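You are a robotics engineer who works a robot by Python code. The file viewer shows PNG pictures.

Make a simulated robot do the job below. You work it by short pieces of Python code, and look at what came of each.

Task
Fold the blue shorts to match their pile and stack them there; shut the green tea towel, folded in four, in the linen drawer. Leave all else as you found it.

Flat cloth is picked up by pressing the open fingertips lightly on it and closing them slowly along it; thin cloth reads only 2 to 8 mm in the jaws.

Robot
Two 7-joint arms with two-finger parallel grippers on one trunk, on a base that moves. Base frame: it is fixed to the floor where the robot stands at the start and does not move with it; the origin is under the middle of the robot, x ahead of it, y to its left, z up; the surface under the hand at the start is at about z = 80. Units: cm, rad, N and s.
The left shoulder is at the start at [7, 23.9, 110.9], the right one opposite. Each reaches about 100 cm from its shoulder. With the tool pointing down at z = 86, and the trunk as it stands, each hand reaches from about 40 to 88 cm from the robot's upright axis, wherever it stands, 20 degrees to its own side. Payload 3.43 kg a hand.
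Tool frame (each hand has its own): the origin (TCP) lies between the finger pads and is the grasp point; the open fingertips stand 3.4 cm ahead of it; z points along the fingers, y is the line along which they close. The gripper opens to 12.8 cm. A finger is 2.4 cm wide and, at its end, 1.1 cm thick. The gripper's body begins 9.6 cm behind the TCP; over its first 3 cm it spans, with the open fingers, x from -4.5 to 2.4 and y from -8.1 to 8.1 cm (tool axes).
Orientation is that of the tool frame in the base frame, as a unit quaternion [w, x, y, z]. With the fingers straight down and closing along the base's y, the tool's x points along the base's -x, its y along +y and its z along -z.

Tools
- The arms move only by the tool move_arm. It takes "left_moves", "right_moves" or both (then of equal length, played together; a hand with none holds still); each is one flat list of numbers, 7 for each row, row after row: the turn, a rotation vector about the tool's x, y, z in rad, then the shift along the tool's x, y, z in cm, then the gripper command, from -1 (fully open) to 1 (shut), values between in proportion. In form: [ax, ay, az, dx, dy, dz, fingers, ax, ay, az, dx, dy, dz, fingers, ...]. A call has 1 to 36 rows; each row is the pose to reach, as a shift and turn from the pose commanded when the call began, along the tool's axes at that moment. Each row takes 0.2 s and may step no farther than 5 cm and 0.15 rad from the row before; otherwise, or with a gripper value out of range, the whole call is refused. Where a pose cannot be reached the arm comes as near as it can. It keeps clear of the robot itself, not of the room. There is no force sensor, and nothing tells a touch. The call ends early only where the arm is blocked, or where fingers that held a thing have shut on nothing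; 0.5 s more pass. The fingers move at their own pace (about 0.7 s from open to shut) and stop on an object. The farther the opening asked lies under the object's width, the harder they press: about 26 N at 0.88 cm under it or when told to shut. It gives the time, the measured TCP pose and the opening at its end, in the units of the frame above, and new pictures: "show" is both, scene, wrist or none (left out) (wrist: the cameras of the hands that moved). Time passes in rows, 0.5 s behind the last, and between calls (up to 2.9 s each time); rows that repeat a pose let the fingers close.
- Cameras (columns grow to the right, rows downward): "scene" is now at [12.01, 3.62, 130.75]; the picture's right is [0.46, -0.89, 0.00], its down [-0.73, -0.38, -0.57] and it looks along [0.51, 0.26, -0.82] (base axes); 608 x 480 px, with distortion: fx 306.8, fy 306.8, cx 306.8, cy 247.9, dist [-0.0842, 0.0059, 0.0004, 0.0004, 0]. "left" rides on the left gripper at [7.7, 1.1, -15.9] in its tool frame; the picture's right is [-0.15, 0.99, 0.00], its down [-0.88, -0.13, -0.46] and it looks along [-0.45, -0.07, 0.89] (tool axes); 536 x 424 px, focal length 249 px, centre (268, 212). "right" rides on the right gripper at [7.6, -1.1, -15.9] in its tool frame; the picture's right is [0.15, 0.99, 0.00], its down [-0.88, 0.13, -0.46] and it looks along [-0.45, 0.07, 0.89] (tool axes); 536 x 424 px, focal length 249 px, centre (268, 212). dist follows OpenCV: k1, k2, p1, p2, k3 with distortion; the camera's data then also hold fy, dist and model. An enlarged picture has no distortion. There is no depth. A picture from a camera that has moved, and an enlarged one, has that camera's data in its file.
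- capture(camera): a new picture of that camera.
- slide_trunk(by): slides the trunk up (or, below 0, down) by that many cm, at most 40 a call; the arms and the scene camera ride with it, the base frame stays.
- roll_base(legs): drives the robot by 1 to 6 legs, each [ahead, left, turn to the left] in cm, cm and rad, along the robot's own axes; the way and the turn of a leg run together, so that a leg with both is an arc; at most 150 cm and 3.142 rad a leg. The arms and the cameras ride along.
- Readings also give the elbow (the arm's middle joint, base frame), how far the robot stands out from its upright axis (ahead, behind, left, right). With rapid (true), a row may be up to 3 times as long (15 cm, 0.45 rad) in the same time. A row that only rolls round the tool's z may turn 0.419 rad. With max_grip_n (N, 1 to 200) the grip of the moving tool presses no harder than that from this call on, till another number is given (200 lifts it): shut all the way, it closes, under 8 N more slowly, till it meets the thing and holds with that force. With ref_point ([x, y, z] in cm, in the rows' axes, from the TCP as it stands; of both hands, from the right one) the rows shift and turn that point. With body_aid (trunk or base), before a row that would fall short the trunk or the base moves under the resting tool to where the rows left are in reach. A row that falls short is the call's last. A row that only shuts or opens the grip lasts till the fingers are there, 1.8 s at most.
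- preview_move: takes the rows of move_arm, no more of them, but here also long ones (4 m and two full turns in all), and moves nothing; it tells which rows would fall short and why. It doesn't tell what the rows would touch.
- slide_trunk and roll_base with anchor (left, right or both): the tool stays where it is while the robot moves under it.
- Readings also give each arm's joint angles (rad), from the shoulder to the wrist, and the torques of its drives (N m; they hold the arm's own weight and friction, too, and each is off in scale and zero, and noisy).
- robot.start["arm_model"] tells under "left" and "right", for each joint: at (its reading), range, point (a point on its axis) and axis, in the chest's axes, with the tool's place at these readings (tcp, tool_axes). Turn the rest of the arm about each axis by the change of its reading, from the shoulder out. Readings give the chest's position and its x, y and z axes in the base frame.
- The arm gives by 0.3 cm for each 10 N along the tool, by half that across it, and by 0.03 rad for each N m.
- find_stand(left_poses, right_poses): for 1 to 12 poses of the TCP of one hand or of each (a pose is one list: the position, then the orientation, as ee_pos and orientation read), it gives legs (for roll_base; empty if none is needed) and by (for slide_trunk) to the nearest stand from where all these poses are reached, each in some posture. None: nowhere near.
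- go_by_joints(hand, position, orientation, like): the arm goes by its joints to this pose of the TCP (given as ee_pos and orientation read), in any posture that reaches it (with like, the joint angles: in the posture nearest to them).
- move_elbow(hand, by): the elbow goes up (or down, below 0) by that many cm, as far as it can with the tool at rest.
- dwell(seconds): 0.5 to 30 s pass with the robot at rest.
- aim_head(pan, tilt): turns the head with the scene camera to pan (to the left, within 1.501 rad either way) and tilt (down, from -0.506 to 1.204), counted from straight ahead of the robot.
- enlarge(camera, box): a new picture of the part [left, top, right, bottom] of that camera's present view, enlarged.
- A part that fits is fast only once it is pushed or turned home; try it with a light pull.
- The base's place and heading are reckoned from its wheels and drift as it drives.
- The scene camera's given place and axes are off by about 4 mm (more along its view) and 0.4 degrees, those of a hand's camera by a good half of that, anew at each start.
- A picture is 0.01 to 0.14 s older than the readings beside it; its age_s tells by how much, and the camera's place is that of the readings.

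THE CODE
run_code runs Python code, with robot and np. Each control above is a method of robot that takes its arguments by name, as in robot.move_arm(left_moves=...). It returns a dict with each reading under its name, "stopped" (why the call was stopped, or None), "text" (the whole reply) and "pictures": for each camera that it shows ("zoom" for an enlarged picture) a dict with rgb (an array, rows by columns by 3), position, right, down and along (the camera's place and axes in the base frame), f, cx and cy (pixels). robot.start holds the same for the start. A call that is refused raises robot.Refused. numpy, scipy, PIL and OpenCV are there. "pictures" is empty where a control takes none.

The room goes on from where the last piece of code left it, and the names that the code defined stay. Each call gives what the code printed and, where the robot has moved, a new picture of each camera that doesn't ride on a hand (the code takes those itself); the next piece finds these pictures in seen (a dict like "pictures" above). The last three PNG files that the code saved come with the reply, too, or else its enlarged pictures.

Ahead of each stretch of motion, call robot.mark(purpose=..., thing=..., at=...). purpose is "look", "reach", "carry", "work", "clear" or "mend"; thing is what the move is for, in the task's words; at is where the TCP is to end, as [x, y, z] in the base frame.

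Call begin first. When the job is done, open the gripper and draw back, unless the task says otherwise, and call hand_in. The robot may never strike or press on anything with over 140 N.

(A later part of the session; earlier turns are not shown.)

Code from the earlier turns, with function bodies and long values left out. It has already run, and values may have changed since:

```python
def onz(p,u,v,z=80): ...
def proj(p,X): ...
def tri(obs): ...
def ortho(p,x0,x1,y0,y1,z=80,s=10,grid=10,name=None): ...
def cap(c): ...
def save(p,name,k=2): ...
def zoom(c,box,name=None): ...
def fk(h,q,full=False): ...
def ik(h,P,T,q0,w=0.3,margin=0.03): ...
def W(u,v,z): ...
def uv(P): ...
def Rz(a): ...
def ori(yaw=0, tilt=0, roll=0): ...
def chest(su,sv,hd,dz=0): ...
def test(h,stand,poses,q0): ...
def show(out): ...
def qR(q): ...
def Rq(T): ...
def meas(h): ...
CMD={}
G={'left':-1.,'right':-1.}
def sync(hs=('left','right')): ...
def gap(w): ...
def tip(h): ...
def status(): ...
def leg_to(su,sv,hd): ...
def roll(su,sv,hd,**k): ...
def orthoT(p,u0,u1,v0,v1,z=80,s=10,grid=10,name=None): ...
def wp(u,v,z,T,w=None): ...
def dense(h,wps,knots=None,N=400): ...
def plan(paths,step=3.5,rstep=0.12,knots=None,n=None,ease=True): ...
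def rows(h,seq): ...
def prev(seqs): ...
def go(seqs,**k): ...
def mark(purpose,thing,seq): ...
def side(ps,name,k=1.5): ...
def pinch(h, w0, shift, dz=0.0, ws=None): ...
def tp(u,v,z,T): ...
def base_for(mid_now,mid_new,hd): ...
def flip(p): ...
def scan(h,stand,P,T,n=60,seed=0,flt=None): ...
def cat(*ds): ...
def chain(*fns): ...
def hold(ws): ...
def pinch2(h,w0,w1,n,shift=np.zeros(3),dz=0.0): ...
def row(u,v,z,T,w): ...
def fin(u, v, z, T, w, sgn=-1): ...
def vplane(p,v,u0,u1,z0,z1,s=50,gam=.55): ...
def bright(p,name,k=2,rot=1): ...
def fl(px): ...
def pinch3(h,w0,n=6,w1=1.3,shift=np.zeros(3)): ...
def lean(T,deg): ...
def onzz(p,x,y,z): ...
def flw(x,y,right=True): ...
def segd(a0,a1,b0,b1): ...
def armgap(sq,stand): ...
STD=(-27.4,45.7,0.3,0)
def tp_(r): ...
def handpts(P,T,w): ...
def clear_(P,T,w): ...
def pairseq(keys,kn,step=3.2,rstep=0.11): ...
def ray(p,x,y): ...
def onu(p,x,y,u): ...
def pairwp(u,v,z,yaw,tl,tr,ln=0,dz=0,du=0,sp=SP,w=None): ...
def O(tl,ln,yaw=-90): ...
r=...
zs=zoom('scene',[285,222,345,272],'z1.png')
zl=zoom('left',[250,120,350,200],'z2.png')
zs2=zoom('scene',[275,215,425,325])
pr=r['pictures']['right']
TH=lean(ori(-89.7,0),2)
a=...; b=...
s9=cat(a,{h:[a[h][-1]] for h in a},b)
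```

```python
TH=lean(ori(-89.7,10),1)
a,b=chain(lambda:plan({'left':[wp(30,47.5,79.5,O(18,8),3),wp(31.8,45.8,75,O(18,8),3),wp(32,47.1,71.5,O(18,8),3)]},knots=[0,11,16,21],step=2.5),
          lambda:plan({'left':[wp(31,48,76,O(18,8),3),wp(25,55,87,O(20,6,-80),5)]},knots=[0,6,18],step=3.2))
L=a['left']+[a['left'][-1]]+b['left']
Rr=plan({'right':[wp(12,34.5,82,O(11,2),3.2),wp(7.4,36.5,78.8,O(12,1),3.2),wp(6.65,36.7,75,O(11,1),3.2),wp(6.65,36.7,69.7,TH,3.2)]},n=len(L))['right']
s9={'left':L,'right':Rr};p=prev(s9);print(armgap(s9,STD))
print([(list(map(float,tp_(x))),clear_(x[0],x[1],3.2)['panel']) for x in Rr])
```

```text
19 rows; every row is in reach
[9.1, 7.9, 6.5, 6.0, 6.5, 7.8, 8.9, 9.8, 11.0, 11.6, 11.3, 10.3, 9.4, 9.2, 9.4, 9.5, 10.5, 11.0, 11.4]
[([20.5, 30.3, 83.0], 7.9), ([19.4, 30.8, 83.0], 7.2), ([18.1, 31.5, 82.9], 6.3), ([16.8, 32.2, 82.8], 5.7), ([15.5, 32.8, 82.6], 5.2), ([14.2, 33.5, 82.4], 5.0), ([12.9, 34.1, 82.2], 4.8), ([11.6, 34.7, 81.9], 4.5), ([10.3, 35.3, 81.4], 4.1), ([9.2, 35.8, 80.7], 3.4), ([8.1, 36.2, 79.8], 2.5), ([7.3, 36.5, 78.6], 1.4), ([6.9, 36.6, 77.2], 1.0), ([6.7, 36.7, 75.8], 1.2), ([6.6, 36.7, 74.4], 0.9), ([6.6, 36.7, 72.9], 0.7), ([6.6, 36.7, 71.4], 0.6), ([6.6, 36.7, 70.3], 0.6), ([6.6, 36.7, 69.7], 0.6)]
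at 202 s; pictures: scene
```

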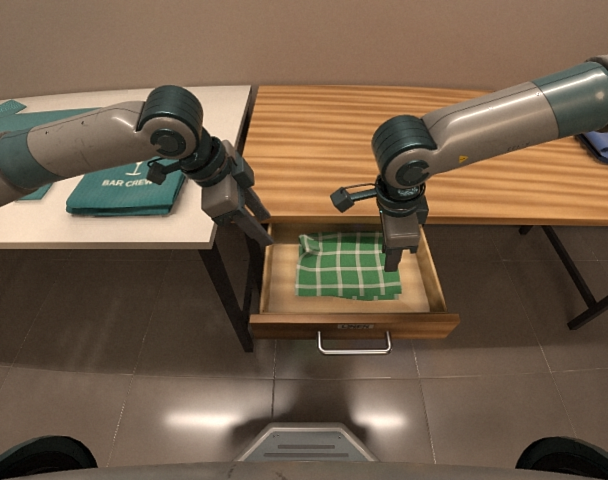

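```python
pr=r['pictures']['right']
hb=[onzz(pr,(x-808)/1.5,y/1.5,71.9) for x,y in[(966,20),(985,110),(997,170)]];print(hb)
a,b=chain(lambda:plan({'left':[wp(30,47.5,79.5,O(18,8),3),wp(31.8,45.8,75,O(18,8),3),wp(32,47.1,71.5,O(18,8),3)],
                       'right':[wp(14,33.5,82.5,O(10,3),3.2),wp(11.3,34.8,81.8,O(11,2),3.2),wp(9.2,35.8,80.7,O(12,1),3.2)]},knots=[0,11,16,21],step=2.5),
          lambda:plan({'left':[wp(31,48,76,O(18,8),3),wp(28.5,51,82,O(19,7,-86),4),wp(25,55,87,O(20,6,-80),5)],
                       'right':[wp(7.2,36.5,78.5,O(12,1),3.2),wp(6.65,36.7,74.5,O(11,1),3.2),wp(6.65,36.7,69.7,TH,3.2)]},knots=[0,5,11,18],step=2.8))
p=prev(cat(a,b))
print([clear_(x[0],x[1],3.2)['panel'] for x in b['right']])
if 'every row' in p['text'] and abs(hb[1][0]-6.65)<0.6:
    mark('work','green tea towel',a['left']);r=go(a,show='wrist');p1=r['pictures']['left']
    mark('reach','linen drawer',b['right']);r=go(b,show='wrist')
    side([p1,r['pictures']['right']],'w.png')
    zs=zoom('scene',[285,222,345,272],'z1.png')
    zl=zoom('left',[250,120,350,200],'z2.png')
```

```text
[array([ 6.39, 39.75, 71.9 ]), array([ 6.51, 35.13, 71.9 ]), array([ 6.56, 31.34, 71.9 ])]
19 rows; every row is in reach
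[3.0, 2.0, 1.1, 1.1, 1.2, 0.7, 0.6, 0.6, 0.6]
t 204.3 stopped None
left tip uvz [32.11 47.05 71.41] dev [ 0.11 -0.05 -0.09] 0.002 w 2.92 q [ 1.27  0.49 -1.54  1.83  1.22 -1.19 -0.24] el [17. 87. 99.]
right tip uvz [ 9.27 35.82 80.69] dev [ 0.06  0.03 -0.02] 0.004 w 3.06 q [ 1.83  0.29 -1.95  2.41 -1.55  1.38  0.49] el [ 21.  13. 120.]
base [-27.4  45.7   0. ] 0.3 chest z 110.68
t 206.6 stopped None
left tip uvz [25.13 55.   86.89] dev [ 0.14  0.01 -0.12] 0.007 w 4.82 q [ 1.46  0.74 -1.38  2.2   1.45 -1.35  0.03] el [ 13.  97. 108.]
right tip uvz [ 6.7  36.7  69.62] dev [ 0.06 -0.01 -0.08] 0.006 w 3.06 q [ 1.6   0.23 -2.12  2.39 -1.87  1.34  0.63] el [ 22.  15. 110.]
base [-27.4  45.7   0. ] 0.3 chest z 110.56
at 207 s; pictures: scene, w.png, z1.png, z2.png
```

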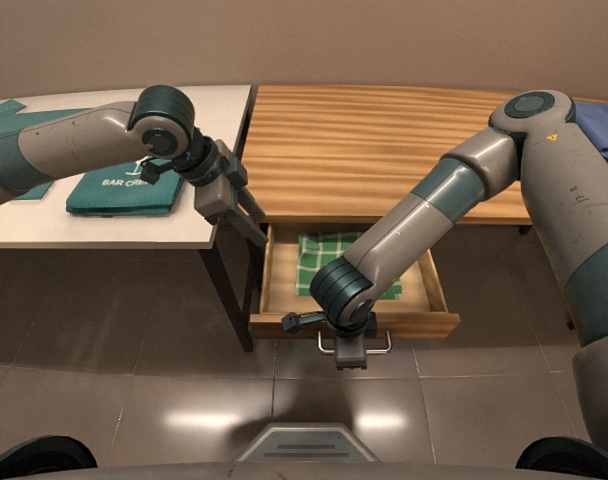

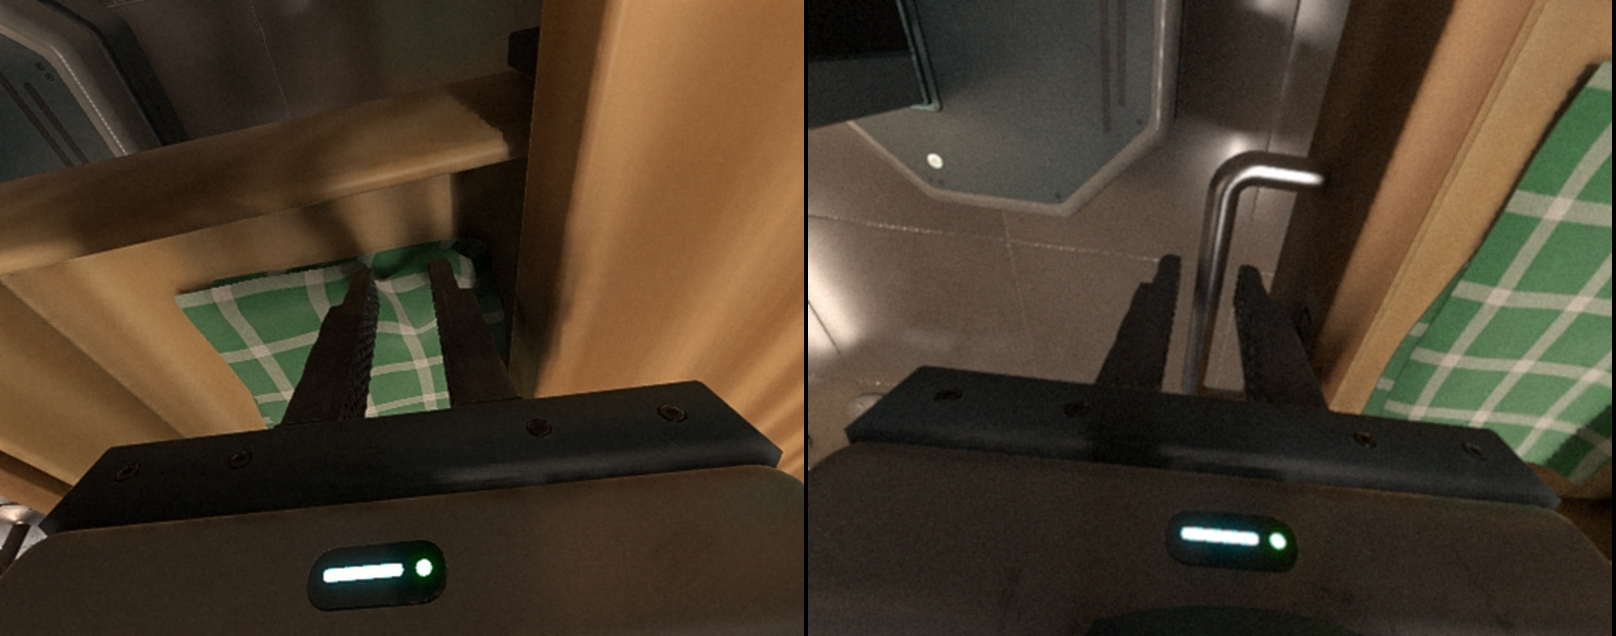

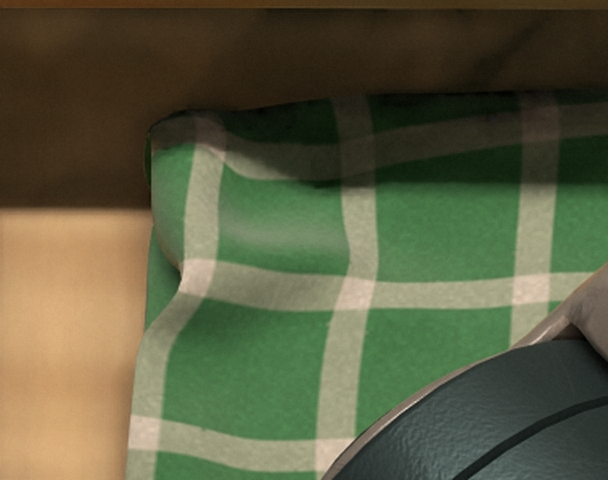

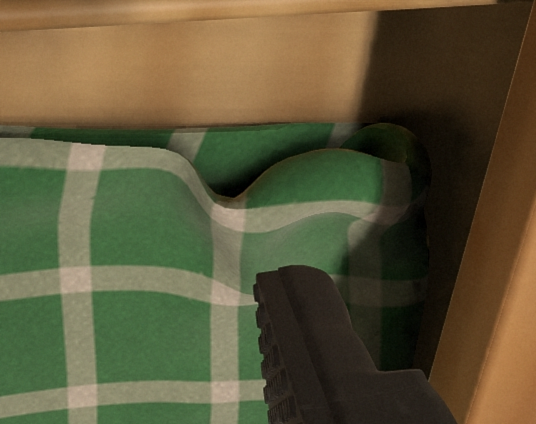

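```python
X,e=tri([(zs,198,278),(zl,228,218)]);print('kink',uv(X).round(1),e)
def barrow(u,ln):
    T=lean(ori(-89.7,10),ln);Pb=W(u,37.09+0.005*(u-6.61),71.9);return (Pb+(2.25-3.4)*T[:,2],T,1.)
us=[7.2,8.7,11,13.8,16.8,19.8,22.7,25.4,27.7,29.5,30.8,31.6,32.1,32.35]
Rr=[barrow(u,np.interp(u,[6.6,28],[1,8])) for u in us]
Ll=plan({'left':[wp(20,60,91,O(18,4,-68),8),wp(16,63,94,O(16,2,-60),10)]},n=len(us))['left']
g0={'left':[(CMD['left'][0],CMD['left'][1],G['left'])],'right':[(CMD['right'][0],CMD['right'][1],1.)]}
s10=cat(g0,{'left':Ll,'right':Rr});p=prev(s10);print(armgap(s10,STD))
print([clear_(x[0],x[1],1.37)['table'] for x in Rr[-5:]],clear_(*Rr[-1][:2],3.0)['table'])
if 'every row' in p['text']:
    mark('work','linen drawer',Rr);r=go(s10,show='wrist')
    side([r['pictures']['left'],r['pictures']['right']],'w.png')
```

```text
kink [31.4 47.  72.3] [0.15, 0.15]
15 rows; every row is in reach
[11.4, 11.2, 10.9, 10.5, 9.0, 7.4, 6.7, 7.0, 8.2, 9.9, 11.8, 13.6, 15.1, 16.3, 16.9]
[3.0, 2.8, 2.3, 1.8, 1.6] 0.8
t 210.3 stopped None
left tip uvz [16.12 62.95 93.91] dev [ 0.12 -0.04 -0.09] 0.005 w 9.83 q [ 1.62  0.93 -1.3   2.47  1.66 -1.49  0.5 ] el [  8. 102. 114.]
right tip uvz [32.6  36.82 69.68] dev [-0.04 -0.01 -0.02] 0.009 w 1.37 q [ 1.65  0.29 -2.1   1.75 -1.75  1.22 -0.05] el [ 22.  13. 113.]
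base [-27.4  45.7   0. ] 0.3 chest z 111.16
at 210 s; pictures: scene, w.png
```

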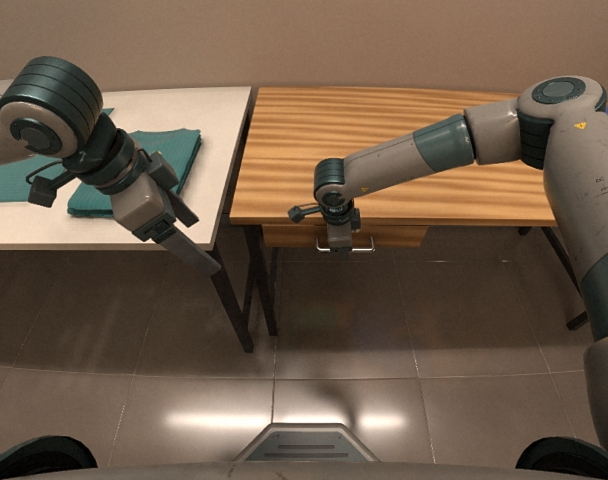

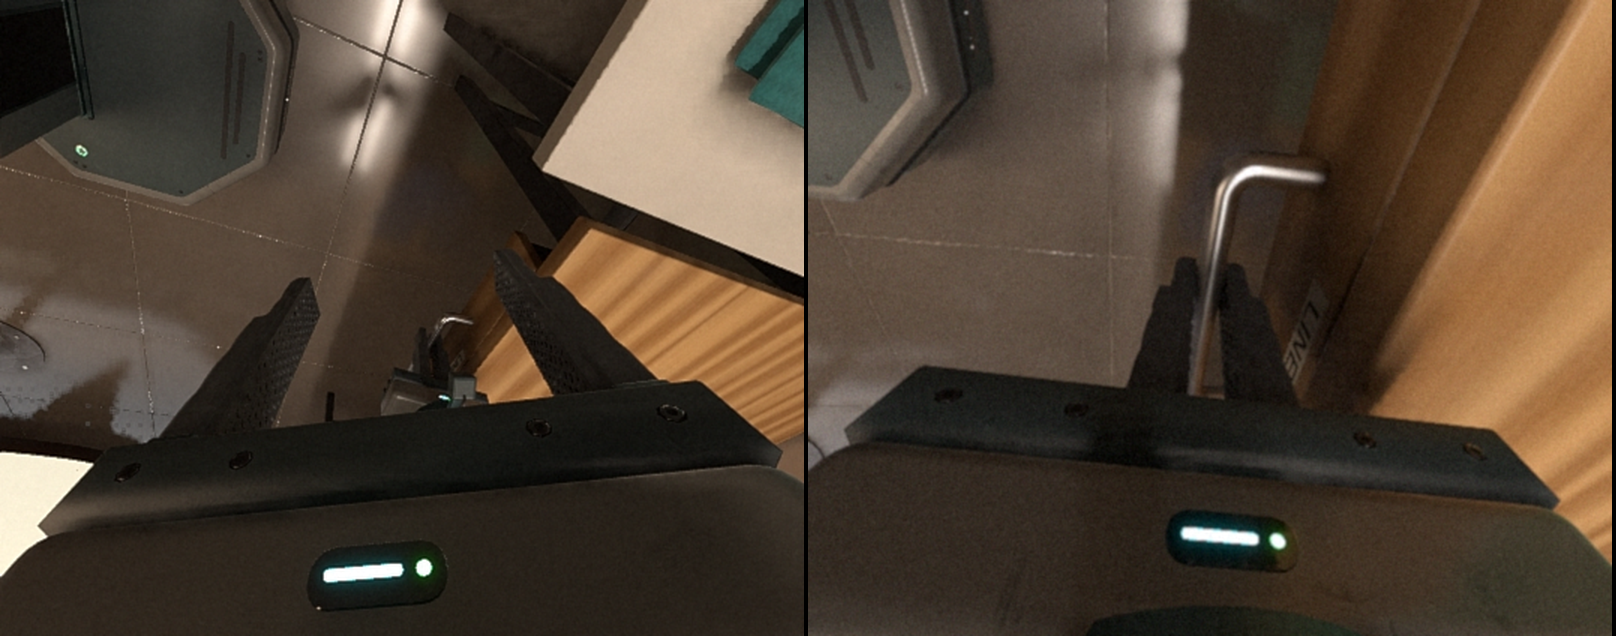

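```python
zr=zoom('right',[250,0,500,280],'z3.png')
zl=zoom('left',[290,130,410,250],'z2.png')
zs=zoom('scene',[250,200,440,270],'z1.png')
print(r['text'][:1500])
```

```text
clock: 210.3
left_ee_pos: [0.79, 65.63, 97.16]
left_orientation: [0.143, 0.398, 0.905, -0.046]
left_grip_width: 9.83
left_joint angles: [1.621, 0.927, -1.302, 2.47, 1.66, -1.489, 0.497]
left_joint torques: [13.89, 0.14, 10.32, -1.05, -0.07, 0.24, 0.08]
left_elbow: [-15.6, 101.5, 113.5]
right_ee_pos: [22.91, 43.68, 73.0]
right_orientation: [0.11, 0.619, 0.778, -0.002]
right_grip_width: 1.37
right_joint angles: [1.651, 0.288, -2.105, 1.751, -1.751, 1.216, -0.049]
right_joint torques: [27.96, -0.8, 8.87, -0.54, -0.89, -0.25, 0.45]
right_elbow: [18.4, 17.4, 112.9]
left joints allow a turn about the tool's z of: [3.491, -2.443]
right joints allow a turn about the tool's z of: [3.142, -2.967]
trunk travel left (down, up): [-58.7, 35.3]
robot x, y, heading: [-36.93, 38.34, 0.232]
stands out: [64.0, 30.0, 64.0, 41.0]
chest position: [-36.44, 38.79, 111.16]
chest axes: [[0.973, 0.2308, -0.0037], [-0.2308, 0.973, -0.0007], [0.0034, 0.0015, 1.0]]
head pan, tilt: [0.002, 0.899]
at 210 s; pictures: z3.png, z2.png, z1.png
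```

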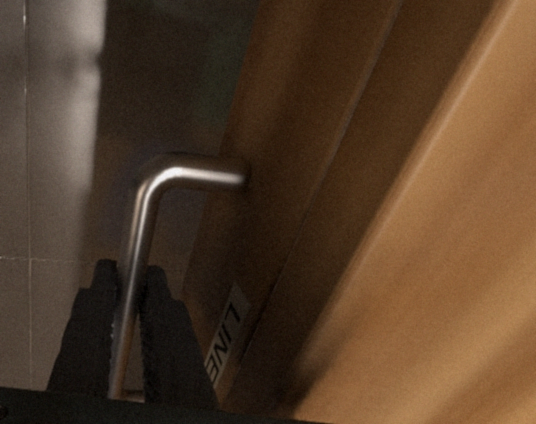

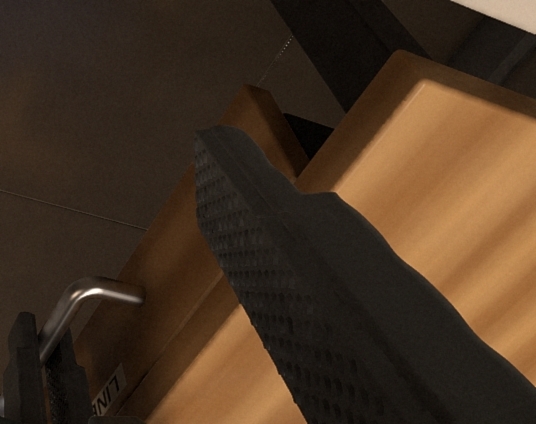

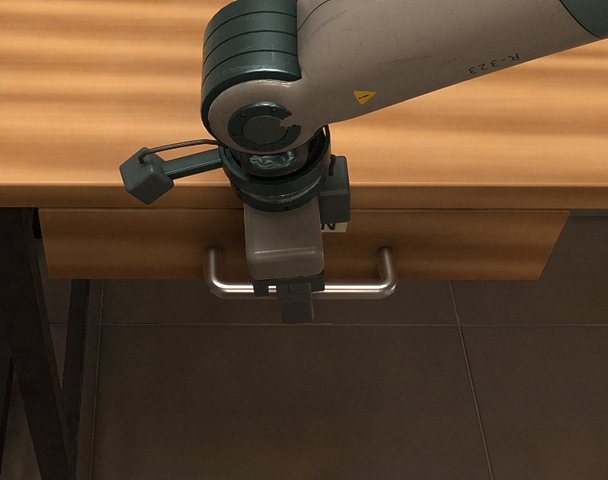

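```python
TE=CMD['right'][1]
a,b=chain(lambda:hold({'right':2.9}),lambda:plan({'right':[wp(32.1,37.4,73.2,TE,2.9),wp(30,37,77.5,TE,3.2),wp(25,33,84,O(8,5),6),wp(20,27,89,O(6,2,-80),10)]},knots=[0,4,9,17,25],step=3.0))
s11=cat(a,b);p=prev(s11)
print([(list(map(float,tp_(x))),clear_(x[0],x[1],(1-x[2])*6.4)['table']) for x in s11['right']])
if 'every row' in p['text']:
    mark('clear','linen drawer',s11['right']);r=go(s11,show='wrist')
    side([r['pictures']['right']],'w.png')
    zs=zoom('scene',[250,200,440,270],'z1.png')
    zoom('scene',[500,70,608,180],'z2.png')
```

```text
12 rows; every row is in reach
[([32.7, 36.8, 69.7], 0.8), ([32.6, 37.1, 70.8], 0.8), ([32.1, 37.4, 73.0], 1.0), ([31.1, 37.2, 75.7], 2.0), ([29.6, 36.9, 78.1], 3.4), ([28.1, 35.8, 80.3], 4.5), ([26.5, 34.4, 82.3], 6.1), ([24.9, 32.9, 84.1], 8.0), ([23.3, 31.3, 85.8], 9.8), ([21.8, 29.4, 87.4], 11.5), ([20.6, 27.8, 88.5], 12.8), ([20.0, 27.0, 89.0], 13.4)]
t 213.4 stopped None
left tip uvz [16.15 62.94 93.87] dev [ 0.15 -0.04 -0.13] 0.007 w 9.83 q [ 1.62  0.93 -1.3   2.47  1.66 -1.49  0.49] el [  8. 103. 113.]
right tip uvz [20.07 27.03 88.91] dev [ 0.07  0.02 -0.09] 0.003 w 9.97 q [ 2.    0.68 -1.96  2.26 -1.44  1.38 -0.23] el [ 13.  -2. 125.]
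base [-27.4  45.7   0. ] 0.4 chest z 111.15
at 213 s; pictures: scene, w.png, z1.png, z2.png
```

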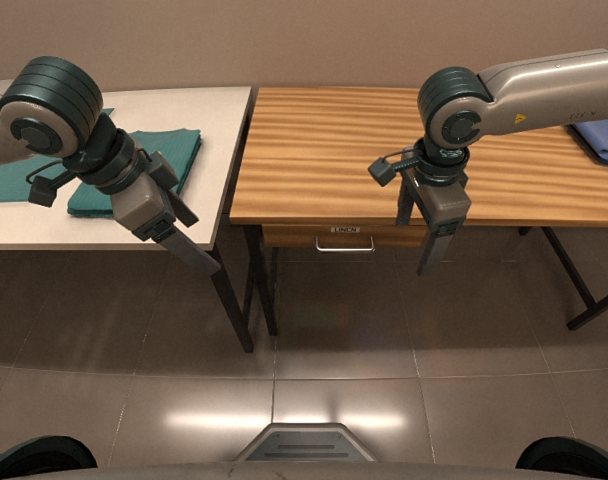

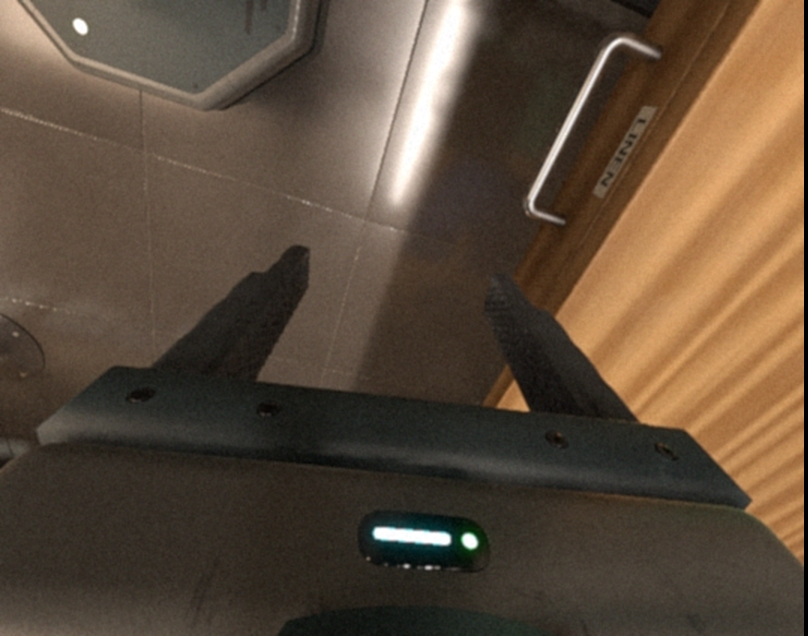

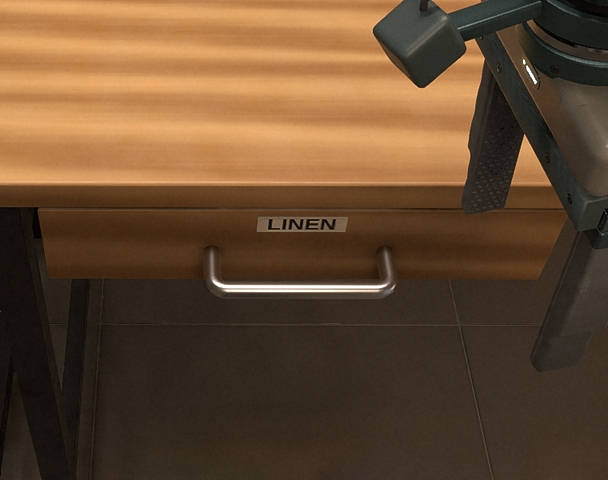

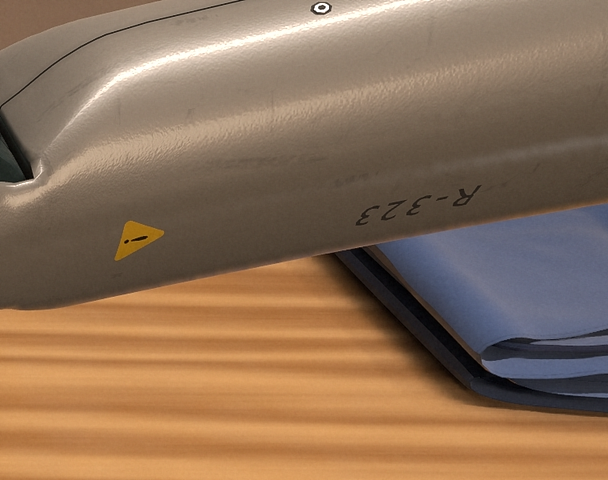

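Request:
hand_in()

```text
Handed in.
```

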